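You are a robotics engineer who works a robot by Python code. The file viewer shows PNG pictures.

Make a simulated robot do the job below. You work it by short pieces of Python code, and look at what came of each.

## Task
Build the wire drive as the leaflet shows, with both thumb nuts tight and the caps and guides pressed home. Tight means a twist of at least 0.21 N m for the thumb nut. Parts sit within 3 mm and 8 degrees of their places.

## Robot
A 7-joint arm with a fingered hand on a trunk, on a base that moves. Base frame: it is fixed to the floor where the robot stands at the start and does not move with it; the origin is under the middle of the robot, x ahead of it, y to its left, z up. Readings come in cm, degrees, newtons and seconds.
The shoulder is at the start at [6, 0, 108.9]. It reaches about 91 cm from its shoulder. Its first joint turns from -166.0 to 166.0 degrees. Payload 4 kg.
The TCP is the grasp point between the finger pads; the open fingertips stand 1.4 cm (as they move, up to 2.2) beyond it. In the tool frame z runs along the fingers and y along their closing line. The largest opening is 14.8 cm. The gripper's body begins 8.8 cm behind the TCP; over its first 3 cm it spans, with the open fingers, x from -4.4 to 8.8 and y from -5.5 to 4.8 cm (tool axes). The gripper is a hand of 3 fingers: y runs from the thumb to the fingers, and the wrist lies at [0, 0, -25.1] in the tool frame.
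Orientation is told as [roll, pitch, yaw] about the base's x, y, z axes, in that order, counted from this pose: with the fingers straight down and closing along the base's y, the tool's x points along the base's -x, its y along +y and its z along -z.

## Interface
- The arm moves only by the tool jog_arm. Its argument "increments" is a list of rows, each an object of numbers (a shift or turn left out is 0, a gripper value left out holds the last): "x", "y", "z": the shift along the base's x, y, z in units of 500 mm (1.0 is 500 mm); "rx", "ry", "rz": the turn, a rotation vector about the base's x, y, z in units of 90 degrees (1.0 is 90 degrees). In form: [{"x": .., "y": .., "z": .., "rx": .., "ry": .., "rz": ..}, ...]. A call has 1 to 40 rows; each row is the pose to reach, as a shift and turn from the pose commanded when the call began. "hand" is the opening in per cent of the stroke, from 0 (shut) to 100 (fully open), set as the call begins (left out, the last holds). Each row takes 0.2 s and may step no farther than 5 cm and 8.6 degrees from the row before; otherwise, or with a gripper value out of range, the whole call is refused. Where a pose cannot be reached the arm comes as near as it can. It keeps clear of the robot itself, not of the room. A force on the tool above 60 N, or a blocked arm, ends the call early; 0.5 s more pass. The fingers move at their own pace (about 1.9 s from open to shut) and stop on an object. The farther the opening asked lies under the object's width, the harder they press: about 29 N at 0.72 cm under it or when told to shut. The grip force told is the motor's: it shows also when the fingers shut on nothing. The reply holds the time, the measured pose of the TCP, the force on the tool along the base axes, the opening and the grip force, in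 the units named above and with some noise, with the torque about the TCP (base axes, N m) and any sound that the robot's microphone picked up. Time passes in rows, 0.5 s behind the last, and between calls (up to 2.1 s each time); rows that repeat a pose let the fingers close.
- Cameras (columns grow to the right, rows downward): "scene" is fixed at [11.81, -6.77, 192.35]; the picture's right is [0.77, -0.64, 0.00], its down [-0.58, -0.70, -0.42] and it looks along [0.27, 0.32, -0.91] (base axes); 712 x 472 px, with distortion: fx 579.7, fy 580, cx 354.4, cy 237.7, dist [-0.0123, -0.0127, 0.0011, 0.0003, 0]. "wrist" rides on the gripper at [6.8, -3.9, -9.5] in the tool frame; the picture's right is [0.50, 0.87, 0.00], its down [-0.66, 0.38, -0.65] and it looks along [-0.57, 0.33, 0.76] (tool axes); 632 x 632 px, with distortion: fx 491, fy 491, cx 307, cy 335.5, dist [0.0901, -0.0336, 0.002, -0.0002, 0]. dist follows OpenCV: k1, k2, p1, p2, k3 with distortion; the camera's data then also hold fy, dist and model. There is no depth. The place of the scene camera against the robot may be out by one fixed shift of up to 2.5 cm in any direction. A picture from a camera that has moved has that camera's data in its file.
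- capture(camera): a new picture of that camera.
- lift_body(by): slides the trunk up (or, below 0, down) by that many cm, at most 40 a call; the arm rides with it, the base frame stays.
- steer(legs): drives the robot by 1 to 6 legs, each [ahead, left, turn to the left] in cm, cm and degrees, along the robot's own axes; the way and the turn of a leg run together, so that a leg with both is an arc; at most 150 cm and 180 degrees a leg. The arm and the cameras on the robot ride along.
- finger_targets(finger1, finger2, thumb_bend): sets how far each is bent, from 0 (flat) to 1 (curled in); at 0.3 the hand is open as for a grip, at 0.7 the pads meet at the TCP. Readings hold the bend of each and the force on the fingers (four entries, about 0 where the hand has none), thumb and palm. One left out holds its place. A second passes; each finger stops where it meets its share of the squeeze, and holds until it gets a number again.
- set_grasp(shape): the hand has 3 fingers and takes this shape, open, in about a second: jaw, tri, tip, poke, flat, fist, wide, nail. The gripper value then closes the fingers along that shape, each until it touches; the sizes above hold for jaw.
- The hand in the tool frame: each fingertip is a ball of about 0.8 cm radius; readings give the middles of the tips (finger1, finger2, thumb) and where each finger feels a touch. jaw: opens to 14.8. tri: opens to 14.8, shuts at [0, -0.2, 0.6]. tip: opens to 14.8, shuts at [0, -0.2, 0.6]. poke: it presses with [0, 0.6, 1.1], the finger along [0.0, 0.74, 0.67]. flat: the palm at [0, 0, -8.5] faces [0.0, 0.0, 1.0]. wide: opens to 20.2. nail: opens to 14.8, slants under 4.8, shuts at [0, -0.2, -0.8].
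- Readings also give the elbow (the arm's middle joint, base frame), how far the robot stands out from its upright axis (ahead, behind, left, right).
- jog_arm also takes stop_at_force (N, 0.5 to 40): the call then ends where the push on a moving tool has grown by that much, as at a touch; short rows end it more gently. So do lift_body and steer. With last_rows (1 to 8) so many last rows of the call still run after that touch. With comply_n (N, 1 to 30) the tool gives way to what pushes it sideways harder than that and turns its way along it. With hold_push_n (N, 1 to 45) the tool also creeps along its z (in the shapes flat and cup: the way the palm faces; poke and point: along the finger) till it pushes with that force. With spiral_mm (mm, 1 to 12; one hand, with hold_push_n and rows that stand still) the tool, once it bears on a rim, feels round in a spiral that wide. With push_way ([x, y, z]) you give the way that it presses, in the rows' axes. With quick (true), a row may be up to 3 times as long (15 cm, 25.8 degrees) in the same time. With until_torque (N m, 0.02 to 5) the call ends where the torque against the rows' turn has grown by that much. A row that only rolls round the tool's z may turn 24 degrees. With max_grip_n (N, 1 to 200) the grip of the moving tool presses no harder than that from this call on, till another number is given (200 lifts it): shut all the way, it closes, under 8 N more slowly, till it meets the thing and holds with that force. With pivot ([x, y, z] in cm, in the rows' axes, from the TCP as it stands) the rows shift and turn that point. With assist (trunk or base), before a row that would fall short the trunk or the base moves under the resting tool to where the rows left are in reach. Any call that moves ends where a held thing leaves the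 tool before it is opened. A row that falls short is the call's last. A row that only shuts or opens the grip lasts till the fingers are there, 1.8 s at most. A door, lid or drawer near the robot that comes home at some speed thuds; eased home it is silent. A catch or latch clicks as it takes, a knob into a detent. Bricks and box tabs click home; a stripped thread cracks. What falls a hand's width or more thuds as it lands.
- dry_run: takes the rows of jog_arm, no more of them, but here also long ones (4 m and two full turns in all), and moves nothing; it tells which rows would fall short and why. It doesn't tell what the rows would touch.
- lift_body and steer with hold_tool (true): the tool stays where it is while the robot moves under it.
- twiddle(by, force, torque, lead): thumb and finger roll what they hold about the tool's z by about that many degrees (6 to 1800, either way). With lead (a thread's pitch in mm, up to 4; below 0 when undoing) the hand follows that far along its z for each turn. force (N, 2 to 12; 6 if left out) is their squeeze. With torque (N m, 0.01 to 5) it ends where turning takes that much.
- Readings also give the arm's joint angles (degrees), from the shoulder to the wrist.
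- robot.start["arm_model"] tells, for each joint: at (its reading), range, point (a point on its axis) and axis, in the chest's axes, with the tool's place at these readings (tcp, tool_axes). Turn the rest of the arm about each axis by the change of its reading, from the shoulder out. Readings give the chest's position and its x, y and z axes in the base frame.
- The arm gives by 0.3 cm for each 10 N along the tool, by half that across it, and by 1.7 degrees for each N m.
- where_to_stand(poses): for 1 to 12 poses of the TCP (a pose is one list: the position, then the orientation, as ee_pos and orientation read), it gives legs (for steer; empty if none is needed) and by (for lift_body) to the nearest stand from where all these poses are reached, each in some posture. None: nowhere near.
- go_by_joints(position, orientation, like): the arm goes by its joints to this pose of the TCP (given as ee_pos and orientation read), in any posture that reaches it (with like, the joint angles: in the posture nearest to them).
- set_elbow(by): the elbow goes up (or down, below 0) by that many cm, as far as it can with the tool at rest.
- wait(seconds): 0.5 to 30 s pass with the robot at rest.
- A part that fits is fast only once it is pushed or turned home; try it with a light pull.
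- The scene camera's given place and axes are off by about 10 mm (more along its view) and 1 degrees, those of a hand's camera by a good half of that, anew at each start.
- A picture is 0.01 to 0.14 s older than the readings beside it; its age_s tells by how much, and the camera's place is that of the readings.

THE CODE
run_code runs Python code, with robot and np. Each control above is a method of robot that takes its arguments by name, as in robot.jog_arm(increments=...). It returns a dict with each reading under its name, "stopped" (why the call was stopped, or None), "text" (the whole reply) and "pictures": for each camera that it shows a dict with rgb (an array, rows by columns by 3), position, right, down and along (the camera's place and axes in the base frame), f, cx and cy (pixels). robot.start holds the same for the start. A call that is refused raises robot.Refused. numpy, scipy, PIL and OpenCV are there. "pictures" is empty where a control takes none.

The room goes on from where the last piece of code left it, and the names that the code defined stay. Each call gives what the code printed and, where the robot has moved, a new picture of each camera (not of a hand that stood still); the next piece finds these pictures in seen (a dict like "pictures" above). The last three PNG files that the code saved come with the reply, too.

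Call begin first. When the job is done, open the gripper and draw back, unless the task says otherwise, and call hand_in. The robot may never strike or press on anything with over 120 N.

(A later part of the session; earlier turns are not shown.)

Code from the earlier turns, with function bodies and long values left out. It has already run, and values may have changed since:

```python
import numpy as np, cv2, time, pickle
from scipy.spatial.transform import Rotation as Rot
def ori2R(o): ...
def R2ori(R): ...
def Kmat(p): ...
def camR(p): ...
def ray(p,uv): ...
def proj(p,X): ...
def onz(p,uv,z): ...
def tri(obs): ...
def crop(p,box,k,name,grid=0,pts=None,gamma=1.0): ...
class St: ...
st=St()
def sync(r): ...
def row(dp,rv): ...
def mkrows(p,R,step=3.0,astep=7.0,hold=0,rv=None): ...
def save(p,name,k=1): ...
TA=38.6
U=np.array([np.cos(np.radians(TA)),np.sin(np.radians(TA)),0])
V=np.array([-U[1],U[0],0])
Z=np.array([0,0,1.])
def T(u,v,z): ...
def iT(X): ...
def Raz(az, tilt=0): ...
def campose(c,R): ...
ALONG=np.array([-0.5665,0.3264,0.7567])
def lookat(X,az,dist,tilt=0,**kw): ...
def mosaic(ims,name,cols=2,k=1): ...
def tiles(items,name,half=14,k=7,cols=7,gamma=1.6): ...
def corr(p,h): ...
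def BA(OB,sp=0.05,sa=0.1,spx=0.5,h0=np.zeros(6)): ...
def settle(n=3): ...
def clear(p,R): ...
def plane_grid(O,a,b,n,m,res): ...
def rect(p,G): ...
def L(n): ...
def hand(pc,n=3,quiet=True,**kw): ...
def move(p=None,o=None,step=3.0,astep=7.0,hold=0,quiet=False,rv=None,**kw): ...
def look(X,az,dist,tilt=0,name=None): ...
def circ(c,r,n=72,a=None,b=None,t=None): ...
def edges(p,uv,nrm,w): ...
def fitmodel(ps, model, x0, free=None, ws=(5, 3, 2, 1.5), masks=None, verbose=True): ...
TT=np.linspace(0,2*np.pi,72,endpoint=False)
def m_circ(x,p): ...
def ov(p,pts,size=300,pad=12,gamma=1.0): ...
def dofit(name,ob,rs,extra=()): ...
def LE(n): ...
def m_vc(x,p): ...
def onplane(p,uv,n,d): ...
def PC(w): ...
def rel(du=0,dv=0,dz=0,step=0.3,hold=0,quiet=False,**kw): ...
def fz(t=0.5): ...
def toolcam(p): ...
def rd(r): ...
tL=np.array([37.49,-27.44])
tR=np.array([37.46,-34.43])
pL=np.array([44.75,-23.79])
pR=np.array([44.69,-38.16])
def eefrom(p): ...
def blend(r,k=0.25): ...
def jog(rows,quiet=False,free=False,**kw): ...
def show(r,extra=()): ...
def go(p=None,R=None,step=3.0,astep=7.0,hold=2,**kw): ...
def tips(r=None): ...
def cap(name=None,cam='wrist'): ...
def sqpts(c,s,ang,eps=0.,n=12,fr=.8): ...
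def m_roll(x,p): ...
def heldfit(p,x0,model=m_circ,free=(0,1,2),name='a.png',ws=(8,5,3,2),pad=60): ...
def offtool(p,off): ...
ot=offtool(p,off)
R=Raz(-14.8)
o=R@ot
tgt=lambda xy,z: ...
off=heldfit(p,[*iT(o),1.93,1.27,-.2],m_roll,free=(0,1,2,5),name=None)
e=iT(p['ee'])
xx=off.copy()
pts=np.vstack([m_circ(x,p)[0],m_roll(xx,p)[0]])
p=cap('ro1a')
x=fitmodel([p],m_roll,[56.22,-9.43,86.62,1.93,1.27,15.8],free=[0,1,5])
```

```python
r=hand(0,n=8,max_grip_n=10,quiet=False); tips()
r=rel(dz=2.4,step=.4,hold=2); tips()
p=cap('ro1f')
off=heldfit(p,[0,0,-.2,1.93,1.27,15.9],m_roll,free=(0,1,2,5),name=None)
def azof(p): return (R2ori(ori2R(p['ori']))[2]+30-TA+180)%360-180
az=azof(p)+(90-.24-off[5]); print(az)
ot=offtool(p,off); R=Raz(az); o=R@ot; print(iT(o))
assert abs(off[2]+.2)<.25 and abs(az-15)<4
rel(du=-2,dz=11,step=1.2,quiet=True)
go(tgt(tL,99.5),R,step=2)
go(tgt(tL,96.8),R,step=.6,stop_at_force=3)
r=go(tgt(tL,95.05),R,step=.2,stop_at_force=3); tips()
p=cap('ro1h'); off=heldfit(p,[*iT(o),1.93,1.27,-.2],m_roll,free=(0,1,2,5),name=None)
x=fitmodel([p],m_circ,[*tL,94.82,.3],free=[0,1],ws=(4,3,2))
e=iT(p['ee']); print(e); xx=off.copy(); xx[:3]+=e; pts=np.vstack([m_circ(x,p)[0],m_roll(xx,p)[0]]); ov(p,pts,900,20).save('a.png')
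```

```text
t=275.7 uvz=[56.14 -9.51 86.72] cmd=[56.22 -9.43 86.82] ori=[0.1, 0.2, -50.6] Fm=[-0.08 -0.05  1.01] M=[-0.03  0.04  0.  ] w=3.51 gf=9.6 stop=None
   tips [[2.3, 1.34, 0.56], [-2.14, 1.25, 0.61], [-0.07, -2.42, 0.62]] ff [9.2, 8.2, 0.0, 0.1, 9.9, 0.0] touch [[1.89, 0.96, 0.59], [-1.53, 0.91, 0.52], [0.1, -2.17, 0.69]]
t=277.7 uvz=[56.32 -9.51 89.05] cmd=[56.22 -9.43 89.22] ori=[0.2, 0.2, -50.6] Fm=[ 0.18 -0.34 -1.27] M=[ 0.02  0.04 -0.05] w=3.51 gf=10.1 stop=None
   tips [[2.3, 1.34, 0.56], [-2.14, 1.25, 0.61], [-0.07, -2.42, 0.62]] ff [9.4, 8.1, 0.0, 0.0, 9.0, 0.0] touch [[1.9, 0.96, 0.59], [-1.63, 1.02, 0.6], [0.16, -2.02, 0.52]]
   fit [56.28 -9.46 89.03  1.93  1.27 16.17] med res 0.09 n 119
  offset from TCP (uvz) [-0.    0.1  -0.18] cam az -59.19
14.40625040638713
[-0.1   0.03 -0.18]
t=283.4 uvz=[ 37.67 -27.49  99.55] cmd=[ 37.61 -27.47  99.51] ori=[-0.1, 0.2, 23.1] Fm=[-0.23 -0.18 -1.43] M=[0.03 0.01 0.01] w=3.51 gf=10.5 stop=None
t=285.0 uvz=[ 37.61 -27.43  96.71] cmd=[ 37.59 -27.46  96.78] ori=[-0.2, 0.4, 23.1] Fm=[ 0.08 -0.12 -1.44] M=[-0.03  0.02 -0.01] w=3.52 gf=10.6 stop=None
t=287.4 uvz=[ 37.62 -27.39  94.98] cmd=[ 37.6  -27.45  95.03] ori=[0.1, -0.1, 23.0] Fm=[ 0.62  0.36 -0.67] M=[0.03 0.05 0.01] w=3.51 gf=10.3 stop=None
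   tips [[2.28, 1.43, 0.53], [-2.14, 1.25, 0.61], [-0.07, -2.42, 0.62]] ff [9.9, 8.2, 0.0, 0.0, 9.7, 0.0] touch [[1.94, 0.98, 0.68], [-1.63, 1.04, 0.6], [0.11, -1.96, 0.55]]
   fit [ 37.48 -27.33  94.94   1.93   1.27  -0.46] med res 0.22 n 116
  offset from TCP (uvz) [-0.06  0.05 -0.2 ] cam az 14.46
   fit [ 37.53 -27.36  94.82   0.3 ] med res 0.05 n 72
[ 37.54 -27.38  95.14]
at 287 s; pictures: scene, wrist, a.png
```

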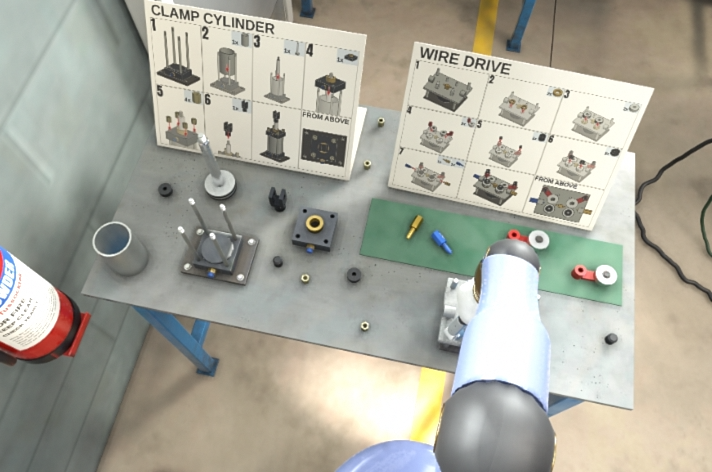

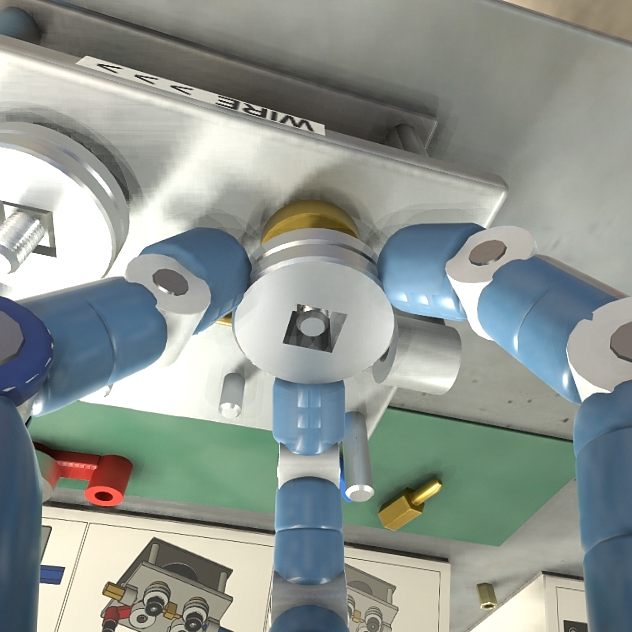

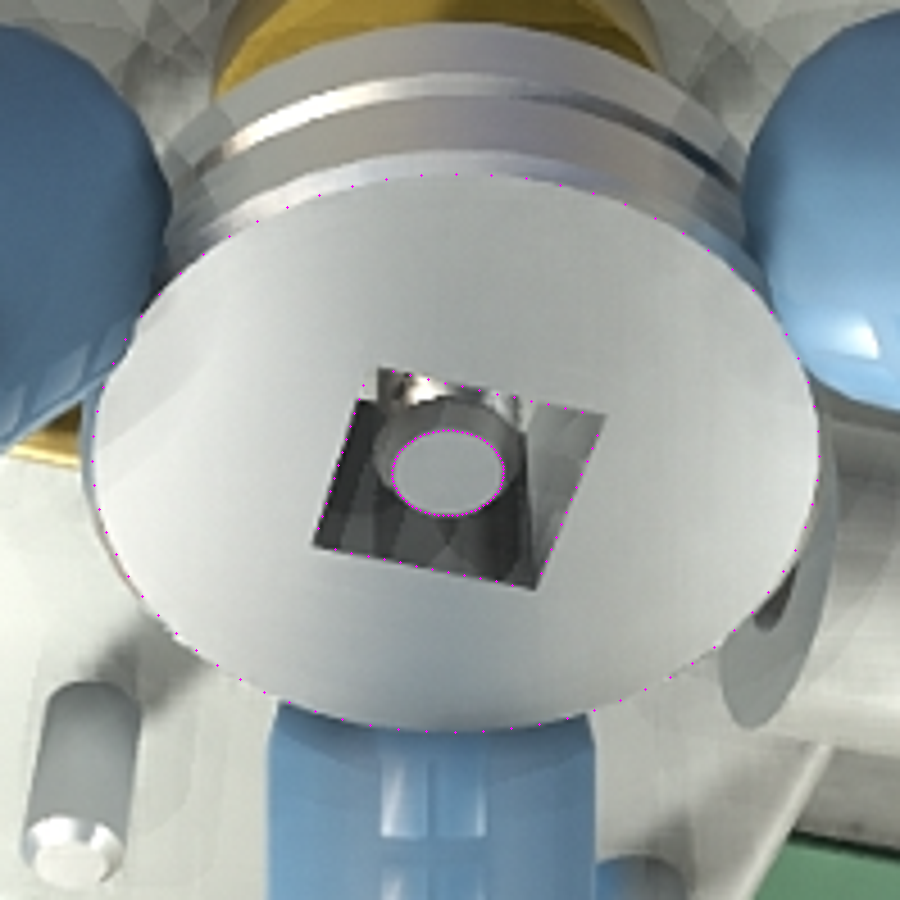

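```python
r=rel(dv=-.04,dz=-1.8,step=.1,stop_at_force=4); tips()
save(cap('ro1i'),'a.png',1.3)
if iT(r['ee_pos'])[2]<93.8:
    r=hand(PC(4.8),n=4,quiet=False)
    rel(dz=8,step=.8,quiet=True,hold=1)
    hand(100)
    def look(X,az,dist,tilt=0,name=None):
        R=Raz(az,tilt); c=np.array(X)-R@ALONG*dist; p=campose(c,R)
        r=go(p,R,hold=5,quiet=True)
        if r['stopped'] or np.linalg.norm(np.array(r['ee_pos'])-p)>.4: show(r)
        return cap(name)
    p=look(T(42,-31,93),0,23,-25,'top2'); save(p,'b.png',2)
```

```text
t=291.8 uvz=[ 37.57 -27.43  93.46] cmd=[ 37.6  -27.48  93.46] ori=[0.1, -0.1, 23.0] F=[-0.19 -0.23 -0.5 ] M=[ 0.02 -0.01  0.  ] w=3.54 gf=10.6 stop=stopped in row 19: the force on the tool changed by as much as was asked
   tips [[2.28, 1.24, 0.69], [-2.09, 1.24, 0.59], [-0.07, -2.42, 0.62]] ff [10.3, 7.2, 0.0, 0.0, 9.5, 0.1] touch [[1.88, 1.06, 0.57], [-1.6, 0.99, 0.64], [0.16, -1.95, 0.58]]
t=293.6 uvz=[ 37.56 -27.51  93.56] cmd=[ 37.6  -27.48  93.46] ori=[0.1, -0.1, 23.0] Fm=[0.34 0.22 0.18] M=[-0.05  0.   -0.01] w=4.75 gf=0.1 stop=None
at 300 s; pictures: scene, wrist, a.png, b.png
```

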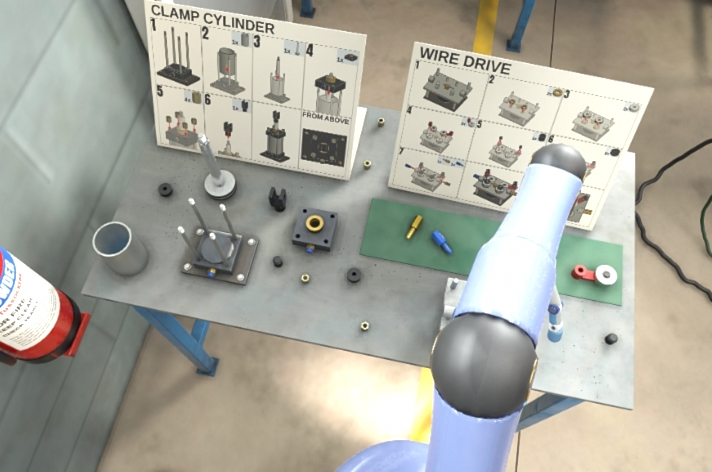

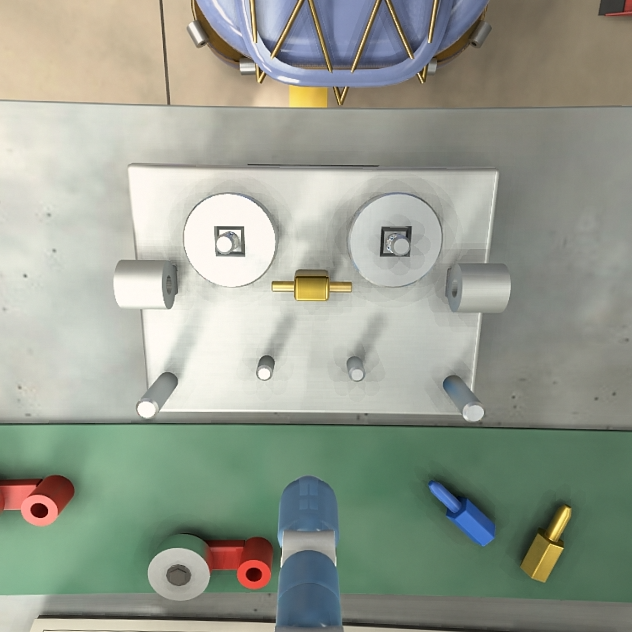

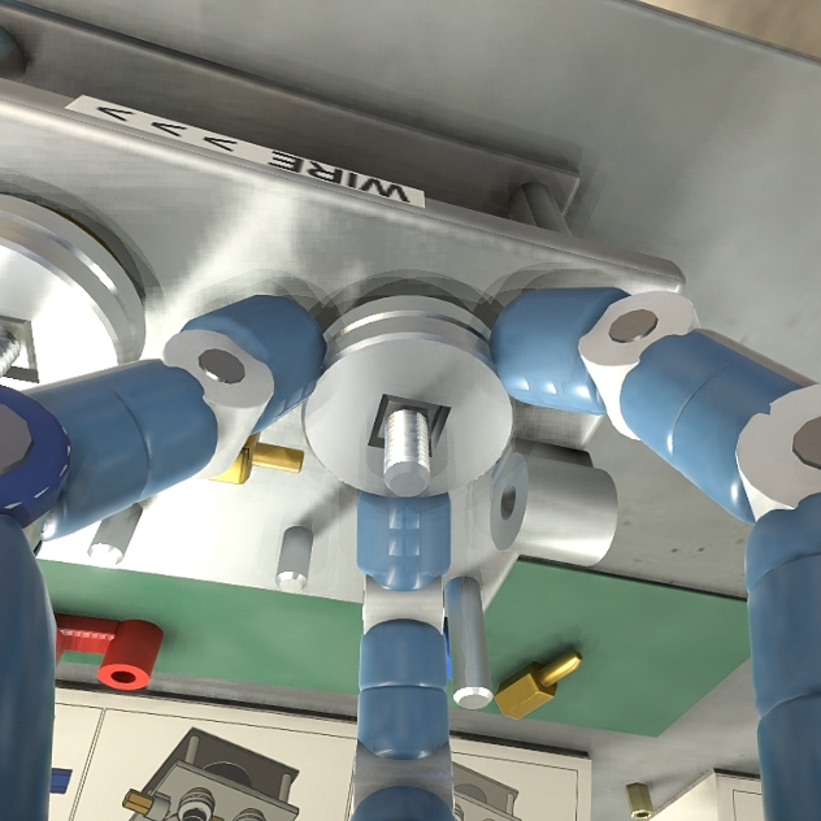

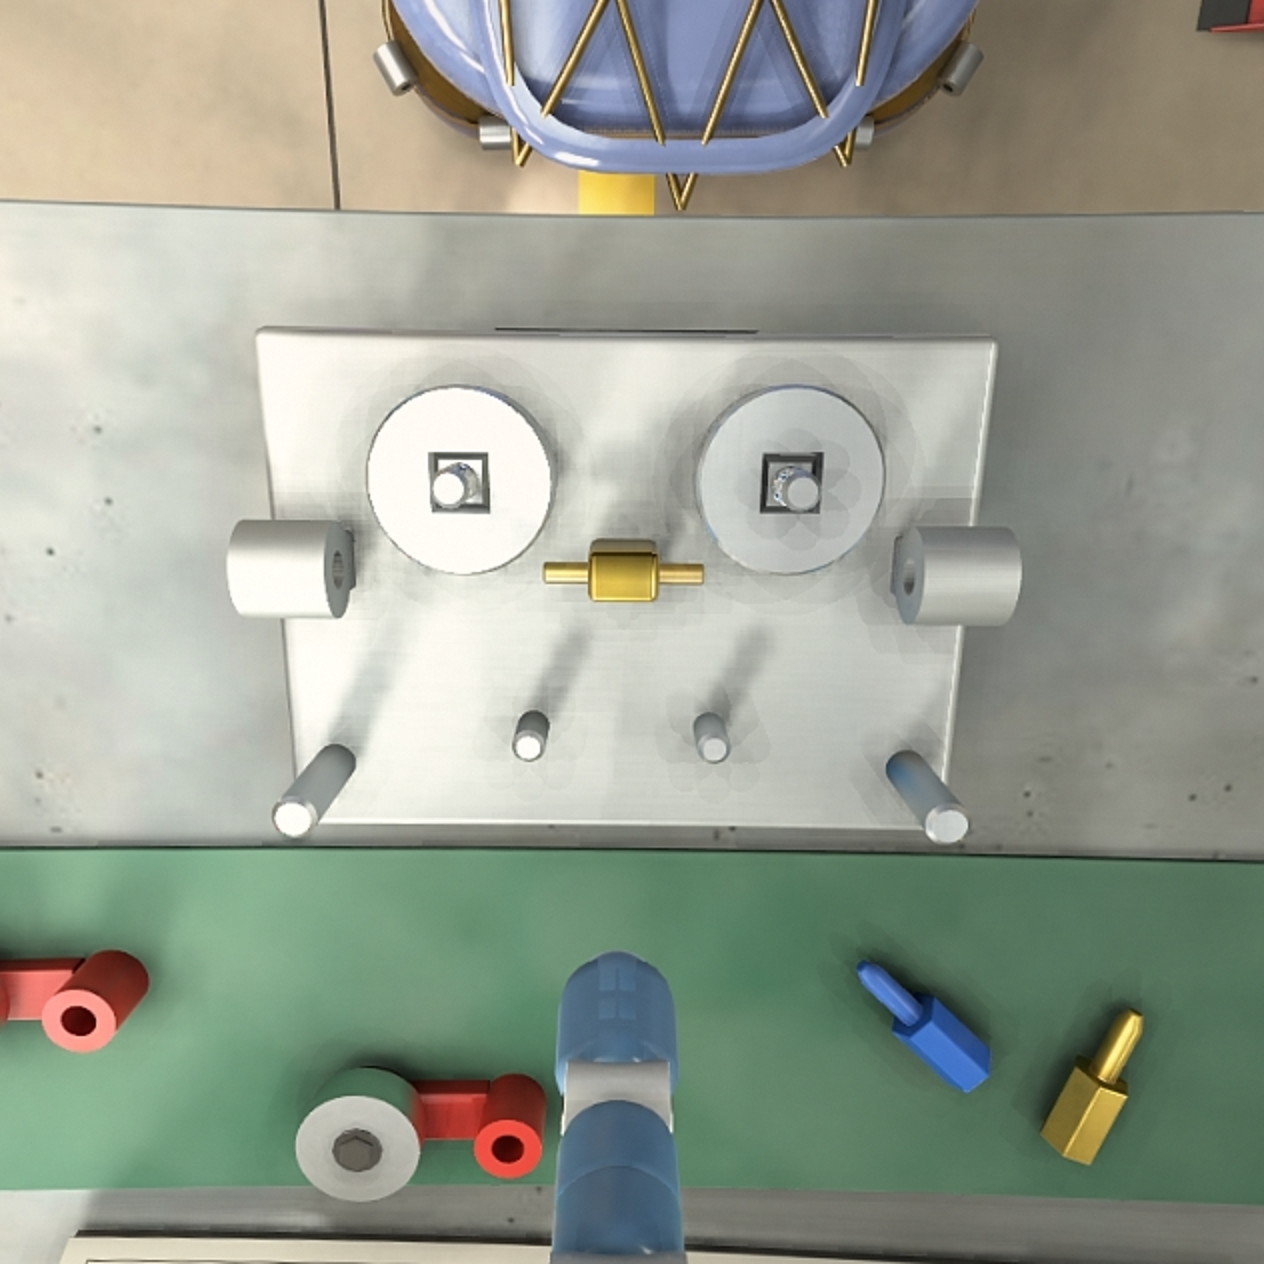

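```python
def m_arm(x,p):
    # x: hub-top centre(3), azimuth, droop(deg, idler lower), roll, length
    c=T(*x[:3]); a=np.radians(x[3]); d=U*np.cos(a)+V*np.sin(a); l=np.cross(Z,d)
    Rr=Rot.from_rotvec(l*x[4]+d*x[5],degrees=True).as_matrix(); d=Rr@d;l=Rr@l
    f=lambda e: np.vstack([circ(c,1.1,t=TT+e,a=d,b=l),circ(c,.52,t=TT+e,a=d,b=l),circ(c+d*x[6],2.0,t=TT+e,a=d,b=l)])
    return f(0),f(.01)
go(T(52,-34.5,101),Raz(-30),quiet=True,hand=PC(3.2),hold=0)
go(T(59.6,-34.53,96),Raz(-30),quiet=True,hold=0)
go(T(59.6,-34.53,90),Raz(-30),step=1.5)
p=cap('a2a'); x=fitmodel([p],m_arm,[59.6,-34.53,87.42,-90.3,0,0,4.85],free=[0,1,3,6]); print(x[:3]-iT(p['ee']))
x=fitmodel([p],m_arm,x,free=[0,1,2,3,4,5,6])
ov(p,m_arm(x,p)[0],900,30).save('a.png')
```

```text
t=304.3 uvz=[ 59.62 -34.6   89.92] cmd=[ 59.61 -34.55  89.98] ori=[0.2, 0.1, -21.5] Fm=[ 0.11 -0.27 -0.5 ] M=[-0.01 -0.    0.01] w=3.29 gf=0.1 stop=None
   fit [ 59.44 -34.34  87.42 -90.75   0.     0.     4.8 ] med res 0.27 n 182
[-0.19  0.03 -2.33]
   fit [ 59.49 -34.37  87.33 -90.28   0.22  -0.22   4.86] med res 0.25 n 183
at 304 s; pictures: scene, wrist, a.png
```

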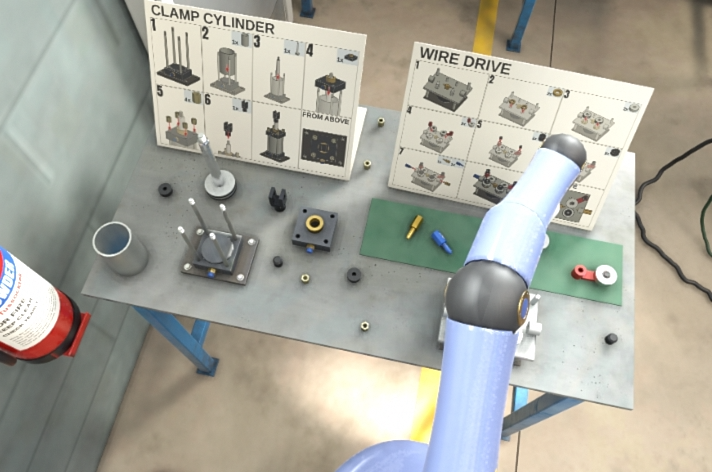

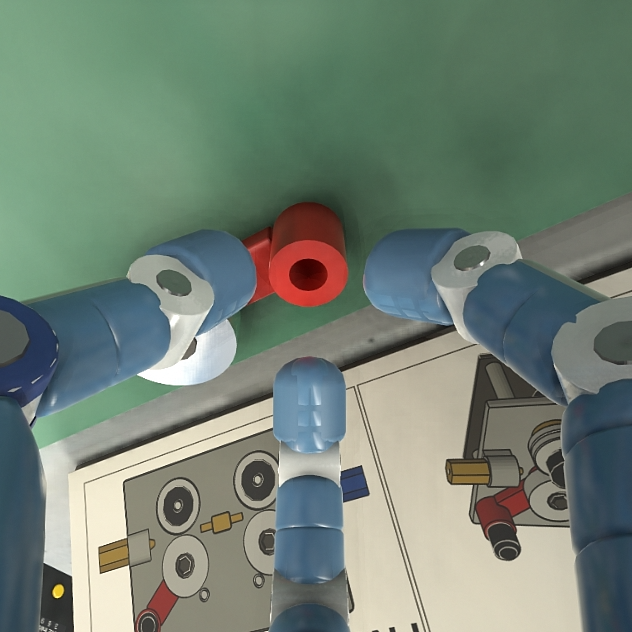

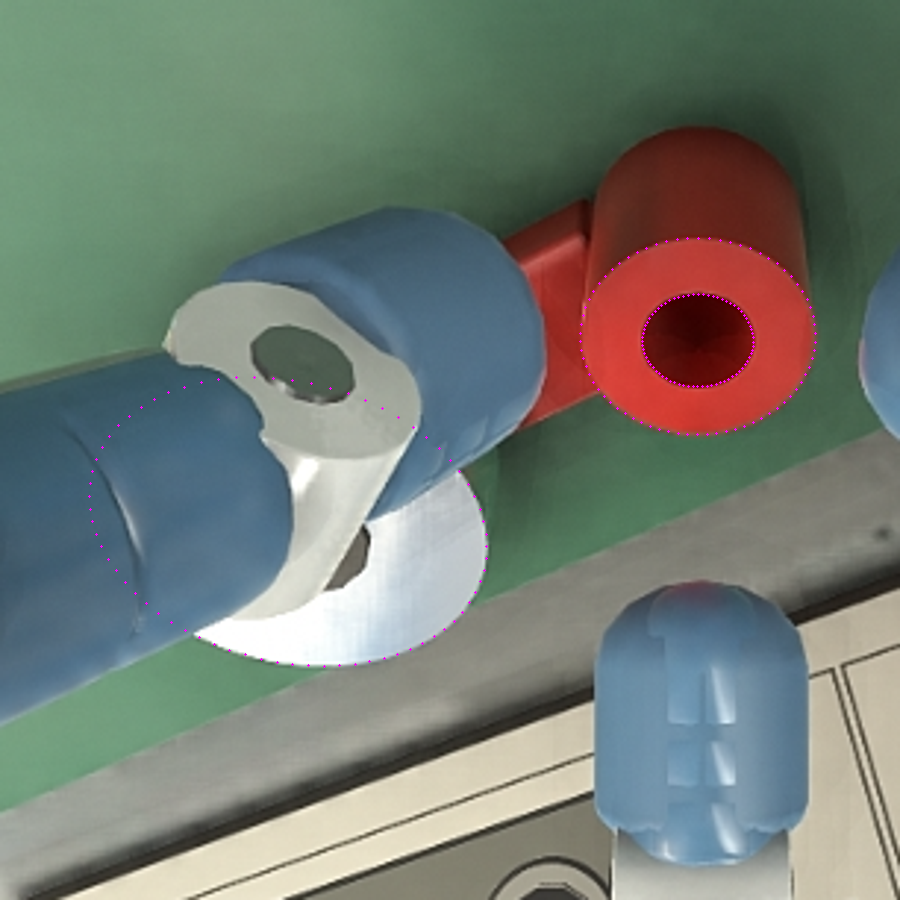

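```python
r=move(T(59.54,-34.52,87.42),Raz(-30.3),step=.3,hold=2,stop_at_force=2.5); tips()
p=cap('a2b'); off0=heldfit(p,[0,0,0,-90.3,0,0,4.85],m_arm,free=(0,1,2,3,4,5),name=None)
r=hand(0,n=8,max_grip_n=25,quiet=False); tips()
p=cap('a2c'); off=heldfit(p,off0,m_arm,free=(0,1,2,3,4,5),name=None)
r=rel(dz=1.2,step=.2,hold=2); tips()
p=cap('a2f'); off=heldfit(p,off,m_arm,free=(0,1,2,3,4,5),pad=30,ws=(12,8,5,3,2))
```

```text
t=306.7 uvz=[ 59.57 -34.45  87.34] cmd=[ 59.54 -34.52  87.42] ori=[0.2, 0.1, -21.5] Fm=[ 0.33  0.2  -0.49] M=[-0.   -0.02  0.03] w=3.29 gf=0.1 stop=None
   tips [[2.05, 1.24, 0.57], [-1.98, 1.26, 0.55], [0.07, -2.39, 0.53]] ff [0.0, 0.0, 0.0, 0.1, 0.0, 0.1] touch None
   fit [ 59.61 -34.55  87.51 -90.37   0.1   -0.16   4.85] med res 0.24 n 193
  offset from TCP (uvz) [-0.06  0.03 -0.01] cam az -30.17
t=309.3 uvz=[ 59.58 -34.46  87.32] cmd=[ 59.54 -34.52  87.42] ori=[0.2, 0.1, -21.5] Fm=[ 0.08 -0.25 -0.03] M=[-0.01 -0.    0.02] w=1.99 gf=17.6 stop=None
   tips [[1.37, 0.98, 0.5], [-1.27, 0.79, 0.54], [0.0, -1.53, 0.46]] ff [15.7, 13.7, 0.0, 0.1, 16.0, 0.0] touch [[1.01, 0.51, 0.53], [-0.8, 0.5, 0.46], [0.03, -1.31, 0.5]]
   fit [ 59.53 -34.54  87.57 -90.07   0.37   0.86   4.85] med res 0.28 n 189
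  offset from TCP (uvz) [-0.15  0.05  0.07] cam az -30.15
t=311.4 uvz=[ 59.54 -34.41  88.71] cmd=[ 59.54 -34.52  88.62] ori=[0.3, 0.1, -21.5] Fm=[ 0.25 -0.04 -1.52] M=[ 0.05 -0.    0.  ] w=1.98 gf=25.4 stop=None
   tips [[1.33, 0.75, 0.54], [-1.15, 0.69, 0.45], [-0.01, -1.74, 0.55]] ff [23.0, 18.5, 0.0, 0.1, 23.8, 0.0] touch [[1.07, 0.54, 0.49], [-0.67, 0.37, 0.57], [0.08, -1.11, 0.59]]
   fit [ 59.44 -34.52  88.68 -90.82   3.52   1.84   4.85] med res 0.29 n 180
  offset from TCP (uvz) [-0.24  0.01  0.09] cam az -30.18
at 311 s; pictures: scene, wrist, a.png
```

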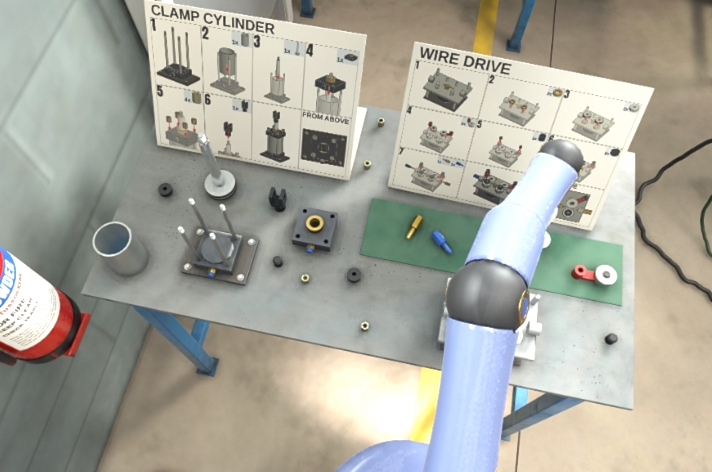

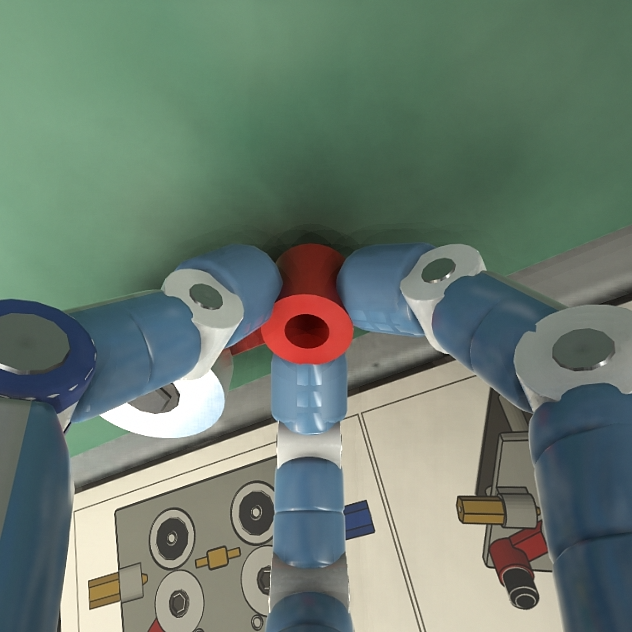

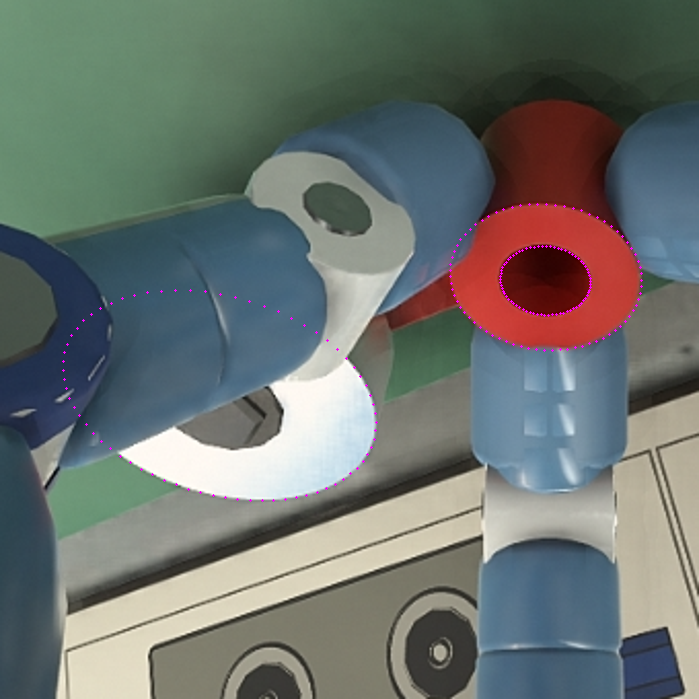

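```python
def armR(x):
    a=np.radians(x[3]); d=U*np.cos(a)+V*np.sin(a); l=np.cross(Z,d)
    Rr=Rot.from_rotvec(l*x[4]+d*x[5],degrees=True).as_matrix(); return Rr@d,Rr@l,Rr@Z
def m_arm(x,p):
    c=T(*x[:3]); d,l,n=armR(x); w=np.array(p['position'])-c; t0=np.arctan2(w@l,w@d); tb=t0+np.linspace(-.9,.9,30)
    f=lambda e: np.vstack([circ(c,1.1,t=TT+e,a=d,b=l),circ(c,.52,t=TT+e,a=d,b=l),circ(c+d*x[6],2.0,t=TT+e,a=d,b=l),circ(c-2.2*n,1.1,t=tb+e,a=d,b=l)])
    return f(0),f(.01)
for k in ('a2b','a2c','a2f'): heldfit(L(k),off if k=='a2f' else off0,m_arm,free=(0,1,2,3,4,5),name=None)
for i in range(2):
    print(fz(3)); p=cap('a2g'); off=heldfit(p,off,m_arm,free=(0,1,2,3,4,5),pad=30)
tips()
```

```text
fit [ 59.62 -34.56  87.49 -90.49   0.02   0.07   4.85] med res 0.24 n 223
  offset from TCP (uvz) [-0.05  0.03 -0.03] cam az -30.17
   fit [ 59.55 -34.55  87.55 -90.2    0.27   1.09   4.85] med res 0.25 n 214
  offset from TCP (uvz) [-0.14  0.04  0.05] cam az -30.15
   fit [ 59.47 -34.54  88.65 -90.98   3.39   2.13   4.85] med res 0.25 n 208
  offset from TCP (uvz) [-0.21 -0.    0.06] cam az -30.18
[-0.01 -0.03 -1.58]
   fit [ 59.44 -34.52  88.64 -89.91   3.28   2.25   4.85] med res 0.24 n 210
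  offset from TCP (uvz) [-0.24  0.01  0.06] cam az -30.18
[-0.08  0.05 -1.6 ]
   fit [ 59.5  -34.51  88.65 -89.8    3.12   0.72   4.85] med res 0.24 n 215
  offset from TCP (uvz) [-0.18  0.02  0.07] cam az -30.18
   tips [[1.33, 0.75, 0.54], [-1.23, 0.67, 0.57], [-0.02, -1.64, 0.51]] ff [25.2, 17.0, 0.1, 0.1, 26.1, 0.1] touch [[1.22, 0.5, 0.52], [-0.75, 0.51, 0.5], [0.08, -1.19, 0.54]]
at 317 s; pictures: scene, wrist, a.png
```

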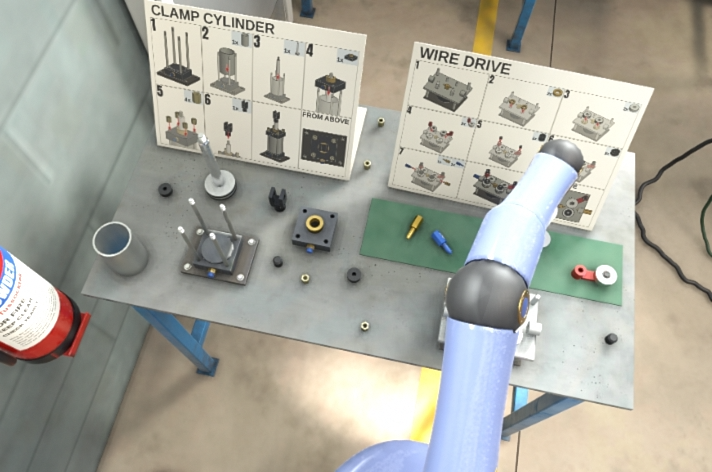

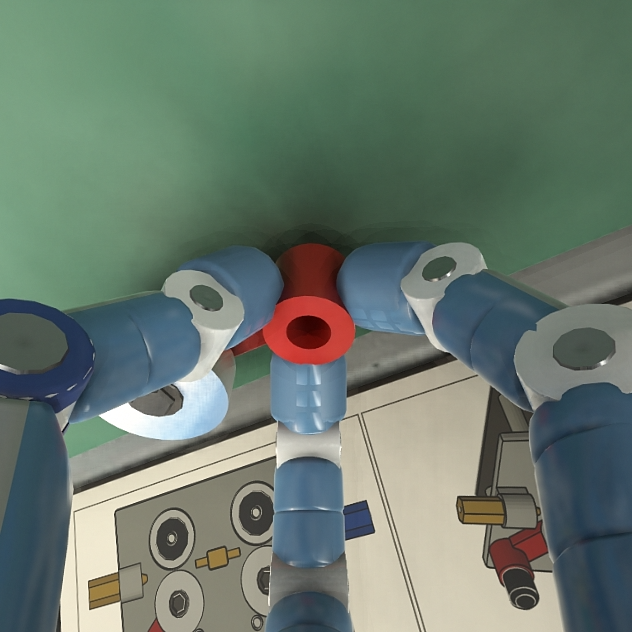

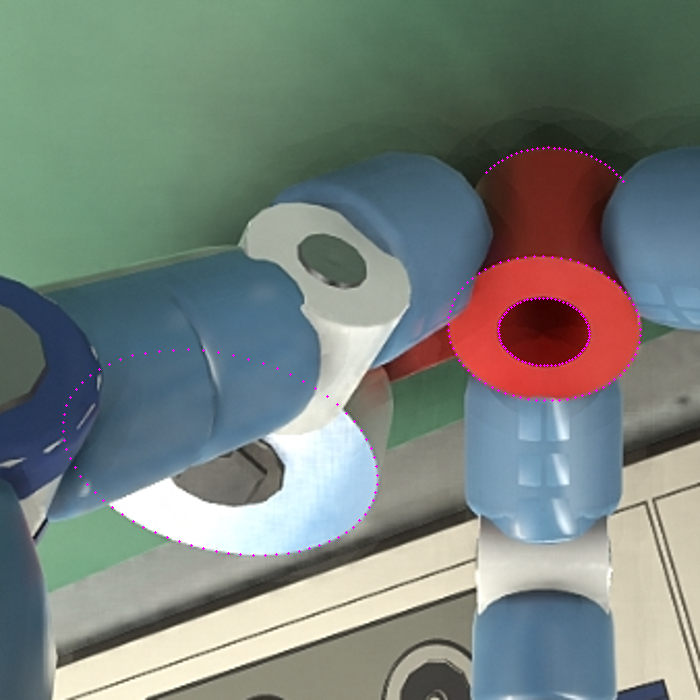

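```python
sL=np.array([43.70,-28.76]);sR=np.array([43.68,-33.16])
for pv,t,s_,a0 in ((pL,tL,sL,-131.4),(pR,tR,sR,131.0)):
    for a in a0+np.arange(-2,2.1,1):
        c=pv+4.85*np.array([np.cos(np.radians(a)),np.sin(np.radians(a))]); print(round(a,1),c,round(np.linalg.norm(c-t)-4,3),round(np.linalg.norm(c-s_)-2.4,3))
def armtool(p,off):
    Rt=ori2R(p['ori']); return Rt.T@np.array(armR(off)).T, Rt.T@T(*off[:3])
def armpose(xy,ztop,az):
    Rd=np.array(armR([0,0,0,az,0,0])).T; R=Rd@Rpt.T; return T(*xy,ztop)-R@cpt,R
def armoff():
    M=st.R@Rpt; d,l,n=M.T; dd=iT(d); az=np.degrees(np.arctan2(dd[1],dd[0]))
    return np.r_[iT(st.R@cpt),az,np.degrees(-np.arcsin(dd[2])),np.degrees(np.arcsin(l[2])),4.85]
Rpt,cpt=armtool(p,off); print(armoff())
rel(du=-2,dz=11,step=1.0,quiet=True)
P,R=armpose(pL,100,-131.8); go(P,R,step=1.5,astep=5)
P,R=armpose(pL,97.4,-131.8); go(P,R,step=.5,stop_at_force=3,hold=4)
p=cap('a2h'); off=heldfit(p,armoff(),m_arm,free=(0,1,2,3,4,5),name=None)
e=iT(p['ee']); xx=off.copy(); xx[:3]+=e
def m_pin(x,p):
    c=T(*x[:2],0); w=np.array(p['position'])-c; w[2]=0; w/=np.linalg.norm(w); l=np.cross(Z,w); zz=np.linspace(91.5,x[2],20); t0=np.arctan2(w@V,w@U); tb=t0+np.linspace(-1.2,1.2,20)
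    f=lambda e: np.vstack([c+l*x[3]+(zz+e)[:,None]*Z,c-l*x[3]+(zz+e)[:,None]*Z,circ(c+91.11*Z,x[3],t=tb+e)])
    return f(0),f(.01)
xp=fitmodel([p],m_pin,[*pL,94.0,.48],free=[0,1,3],ws=(6,4,3,2))
ov(p,np.vstack([m_arm(xx,p)[0],m_pin(xp,p)[0]]),1000,20).save('a.png'); print(e,iT(st.p))
```

```text
-133.4 [ 41.42 -27.31] -0.07 0.302
-132.4 [ 41.48 -27.37] -0.01 0.219
-131.4 [ 41.54 -27.43] 0.053 0.135
-130.4 [ 41.61 -27.48] 0.117 0.052
-129.4 [ 41.67 -27.54] 0.183 -0.032
129.0 [ 41.64 -34.39] 0.178 -0.016
130.0 [ 41.57 -34.44] 0.113 0.068
131.0 [ 41.51 -34.5 ] 0.049 0.152
132.0 [ 41.44 -34.56] -0.013 0.235
133.0 [ 41.38 -34.61] -0.073 0.319
[ -0.18   0.02   0.07 -89.92   2.93   0.4    4.85]
t=323.6 uvz=[ 44.78 -23.92  99.91] cmd=[ 44.84 -23.92  99.92] ori=[-2.0, -2.4, -63.3] Fm=[-0.1   0.25 -1.62] M=[ 0.06 -0.04 -0.02] w=1.97 gf=25.1 stop=None
t=326.1 uvz=[ 44.91 -23.8   97.24] cmd=[ 44.88 -23.89  97.31] ori=[-2.0, -2.4, -63.3] Fm=[ 0.02 -0.07 -1.43] M=[ 0.05 -0.02  0.05] w=1.98 gf=24.7 stop=None
   fit [  44.81  -24.1    97.28 -129.5     1.79   -3.42    4.85] med res 0.33 n 196
  offset from TCP (uvz) [-0.04 -0.11  0.03] cam az -71.78
   fit [ 44.76 -23.85  94.     0.5 ] med res 0.04 n 58
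[ 44.85 -23.99  97.25] [ 44.88 -23.89  97.31]
at 326 s; pictures: scene, wrist, a.png
```

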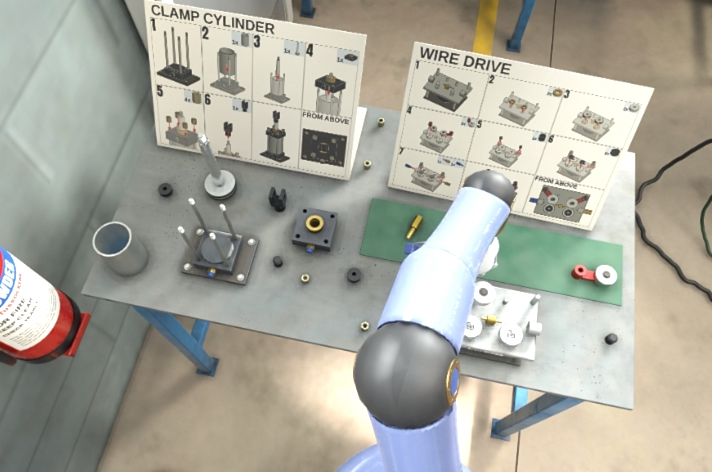

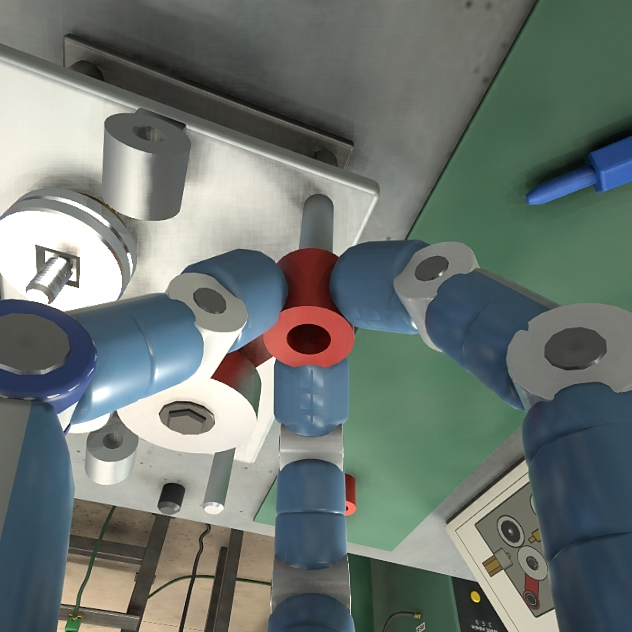

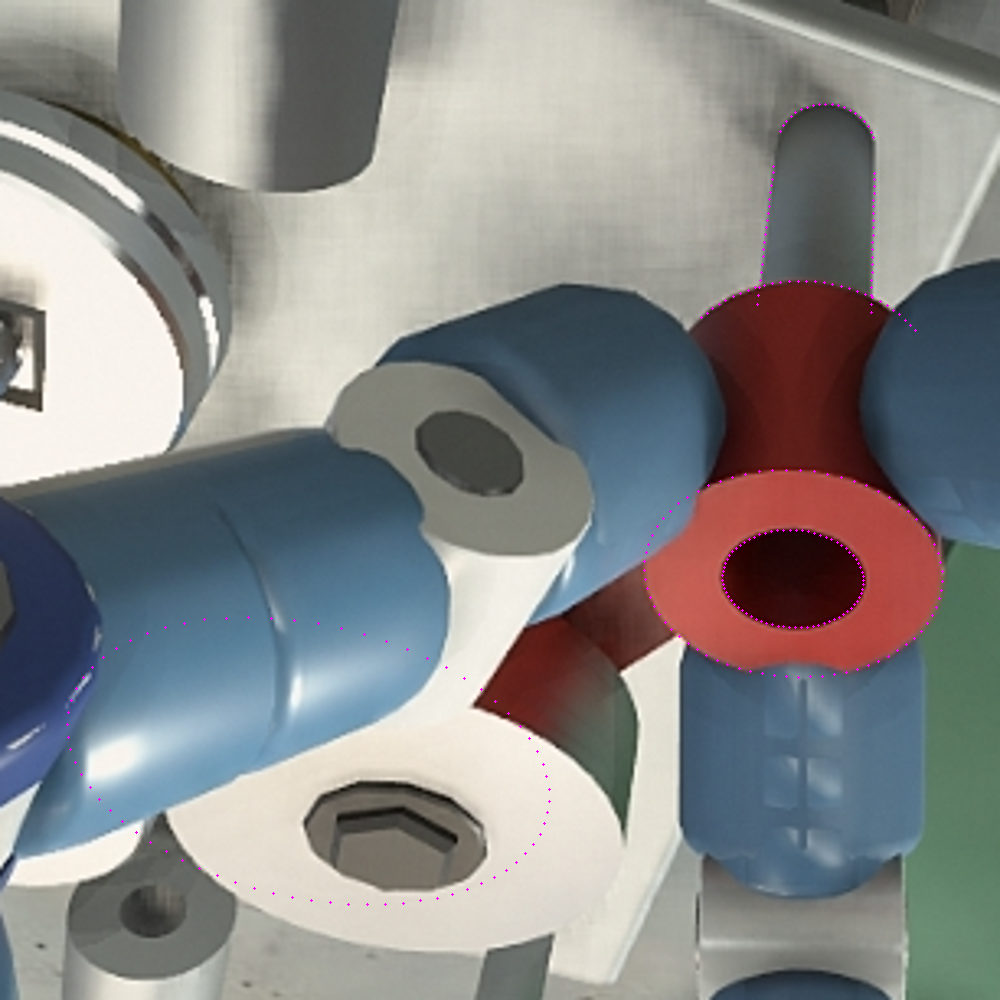

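```python
def armfit(p,x0,name=None,scan=True):
    e=iT(p['ee']); best=None
    for da in ((-16,-12,-8,-4,0,4,8,12,16) if scan else (0,)):
        x=np.array(x0,float); x[:3]+=e; x[3]+=da
        x=fitmodel([p],m_arm,x,free=(0,1,2,3,4,5),ws=(10,6,3,2),verbose=False)
        A,B=m_arm(x,p); uv=proj(p,A); t=proj(p,B)-uv; t/=np.linalg.norm(t,axis=1)[:,None]; n=np.stack([t[:,1],-t[:,0]],-1)
        ed,ok=edges(p,uv,n,2); sc=np.sum(ok&(np.linalg.norm(ed-uv,axis=1)<.7))
        if best is None or sc>best[0]: best=(sc,x)
    x=best[1].copy()
    if name: ov(p,m_arm(x,p)[0],800,20).save(name)
    x[:3]-=e; print('  arm',x,'score',best[0]); return x
off=armfit(p,armoff())
for i in range(3):
    fz(2); p=cap('a2i'); off=armfit(p,off,'a.png'); tips()
```

```text
arm [  -0.04   -0.1     0.04 -118.28    2.08   -3.09    4.85] score 196
  arm [  -0.06   -0.13    0.03 -121.16    2.11   -2.28    4.85] score 197
   tips [[1.28, 0.68, 0.5], [-1.35, 0.62, 0.57], [-0.01, -1.47, 0.41]] ff [21.3, 24.5, 0.0, 0.0, 22.5, 0.0] touch [[0.94, 0.57, 0.46], [-0.97, 0.56, 0.46], [0.01, -1.15, 0.35]]
  arm [  -0.05   -0.12    0.03 -121.17    2.14   -2.      4.85] score 203
   tips [[1.28, 0.68, 0.5], [-1.42, 0.85, 0.57], [-0.01, -1.47, 0.41]] ff [21.7, 24.6, 0.1, 0.0, 21.3, 0.0] touch [[0.93, 0.44, 0.58], [-0.97, 0.63, 0.59], [-0.04, -1.1, 0.38]]
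  arm [  -0.05   -0.13    0.02 -121.02    2.12   -2.09    4.85] score 202
   tips [[1.28, 0.68, 0.5], [-1.42, 0.85, 0.57], [-0.01, -1.47, 0.41]] ff [21.8, 24.6, 0.1, 0.1, 21.5, 0.0] touch [[0.92, 0.55, 0.46], [-0.99, 0.64, 0.5], [0.01, -1.12, 0.32]]
at 332 s; pictures: scene, wrist, a.png
```

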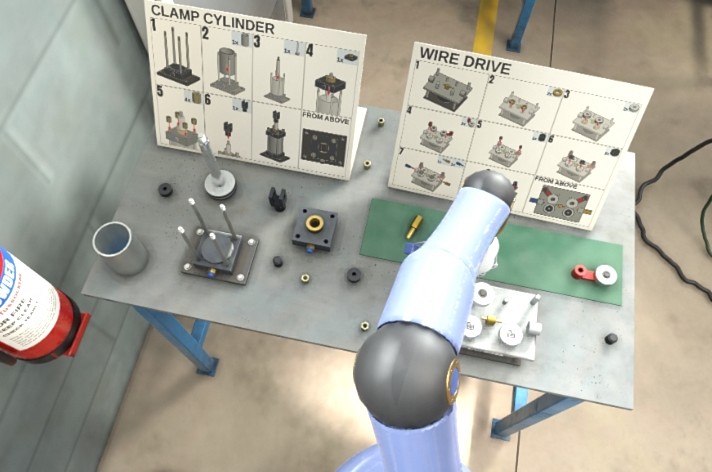

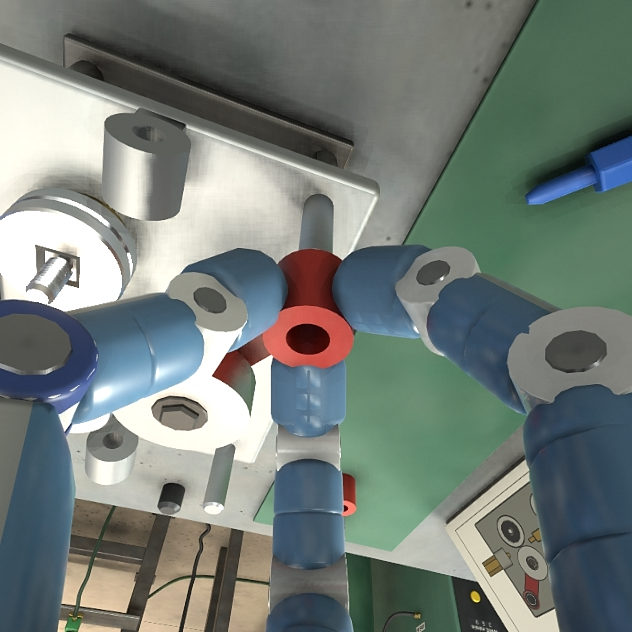

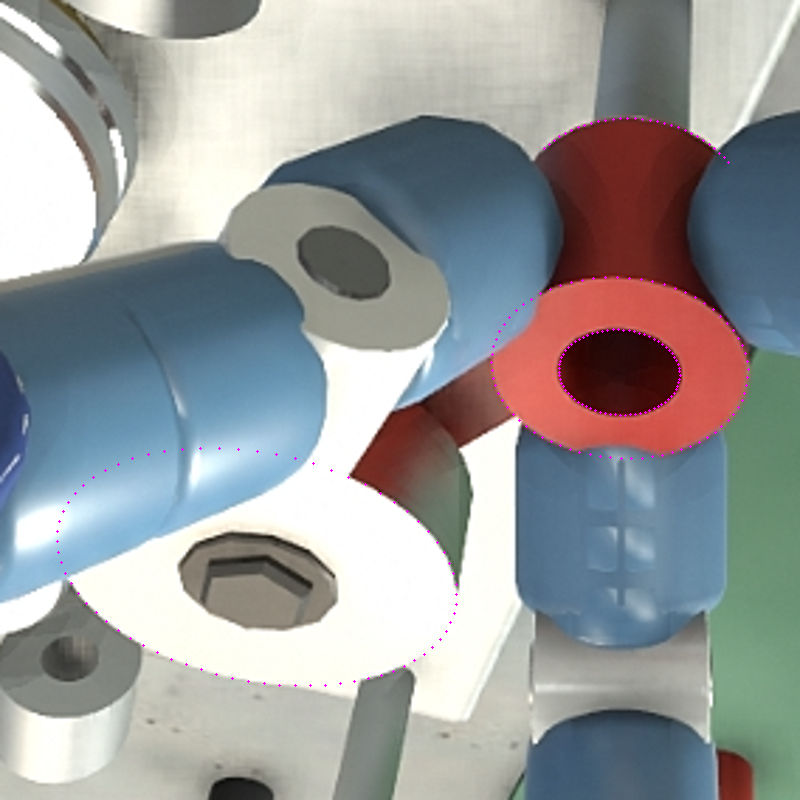

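```python
def armaim(xy,z,az,**kw):
    P,R=armpose(xy,z,az); kw.setdefault('step',.2); return move(P,R,astep=1.2,hold=4,stop_at_force=kw.pop('f',3),**kw)
def pinrel(p,xy,ztop=93.8):
    xp=fitmodel([p],m_pin,[*xy,ztop,.5],free=[0,1],ws=(6,4,3,2),verbose=False); return xp[:2]-iT(p['ee'])[:2]
Rpt,cpt=armtool(p,off); pin=np.array([44.78,-23.77])
for i in range(2):
    armaim(pin,97.0,-131.2)
    p=cap('a2j'); off=armfit(p,armoff(),'a.png'); Rpt,cpt=armtool(p,off)
    pr=pinrel(p,pL); n=armR(off)[2]; print('pin rel',pr,'hub bottom rel',off[:3]-2.2*iT(n),'cam ee',iT(p['ee']))
```

```text
t=334.9 uvz=[ 44.91 -23.66  96.97] cmd=[ 44.85 -23.65  96.97] ori=[-0.3, -5.2, -73.4] Fm=[ 0.18  0.11 -1.95] M=[ 0.07 -0.04 -0.01] w=1.96 gf=24.9 stop=None
  arm [  -0.06   -0.11    0.03 -131.31   -0.04    0.22    4.85] score 190
pin rel [-0.2  -0.07] hub bottom rel [-0.06 -0.12 -2.17] cam ee [ 45.03 -23.84  96.99]
t=336.1 uvz=[ 44.9  -23.77  97.07] cmd=[ 44.84 -23.66  96.97] ori=[-0.3, -5.2, -73.4] Fm=[ 0.18  0.11 -1.6 ] M=[ 0.02 -0.05 -0.01] w=1.98 gf=25.4 stop=None
  arm [  -0.07   -0.12    0.03 -131.51    0.06    0.38    4.85] score 191
pin rel [-0.12 -0.02] hub bottom rel [-0.05 -0.12 -2.17] cam ee [ 44.86 -23.78  96.96]
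at 336 s; pictures: scene, wrist, a.png
```

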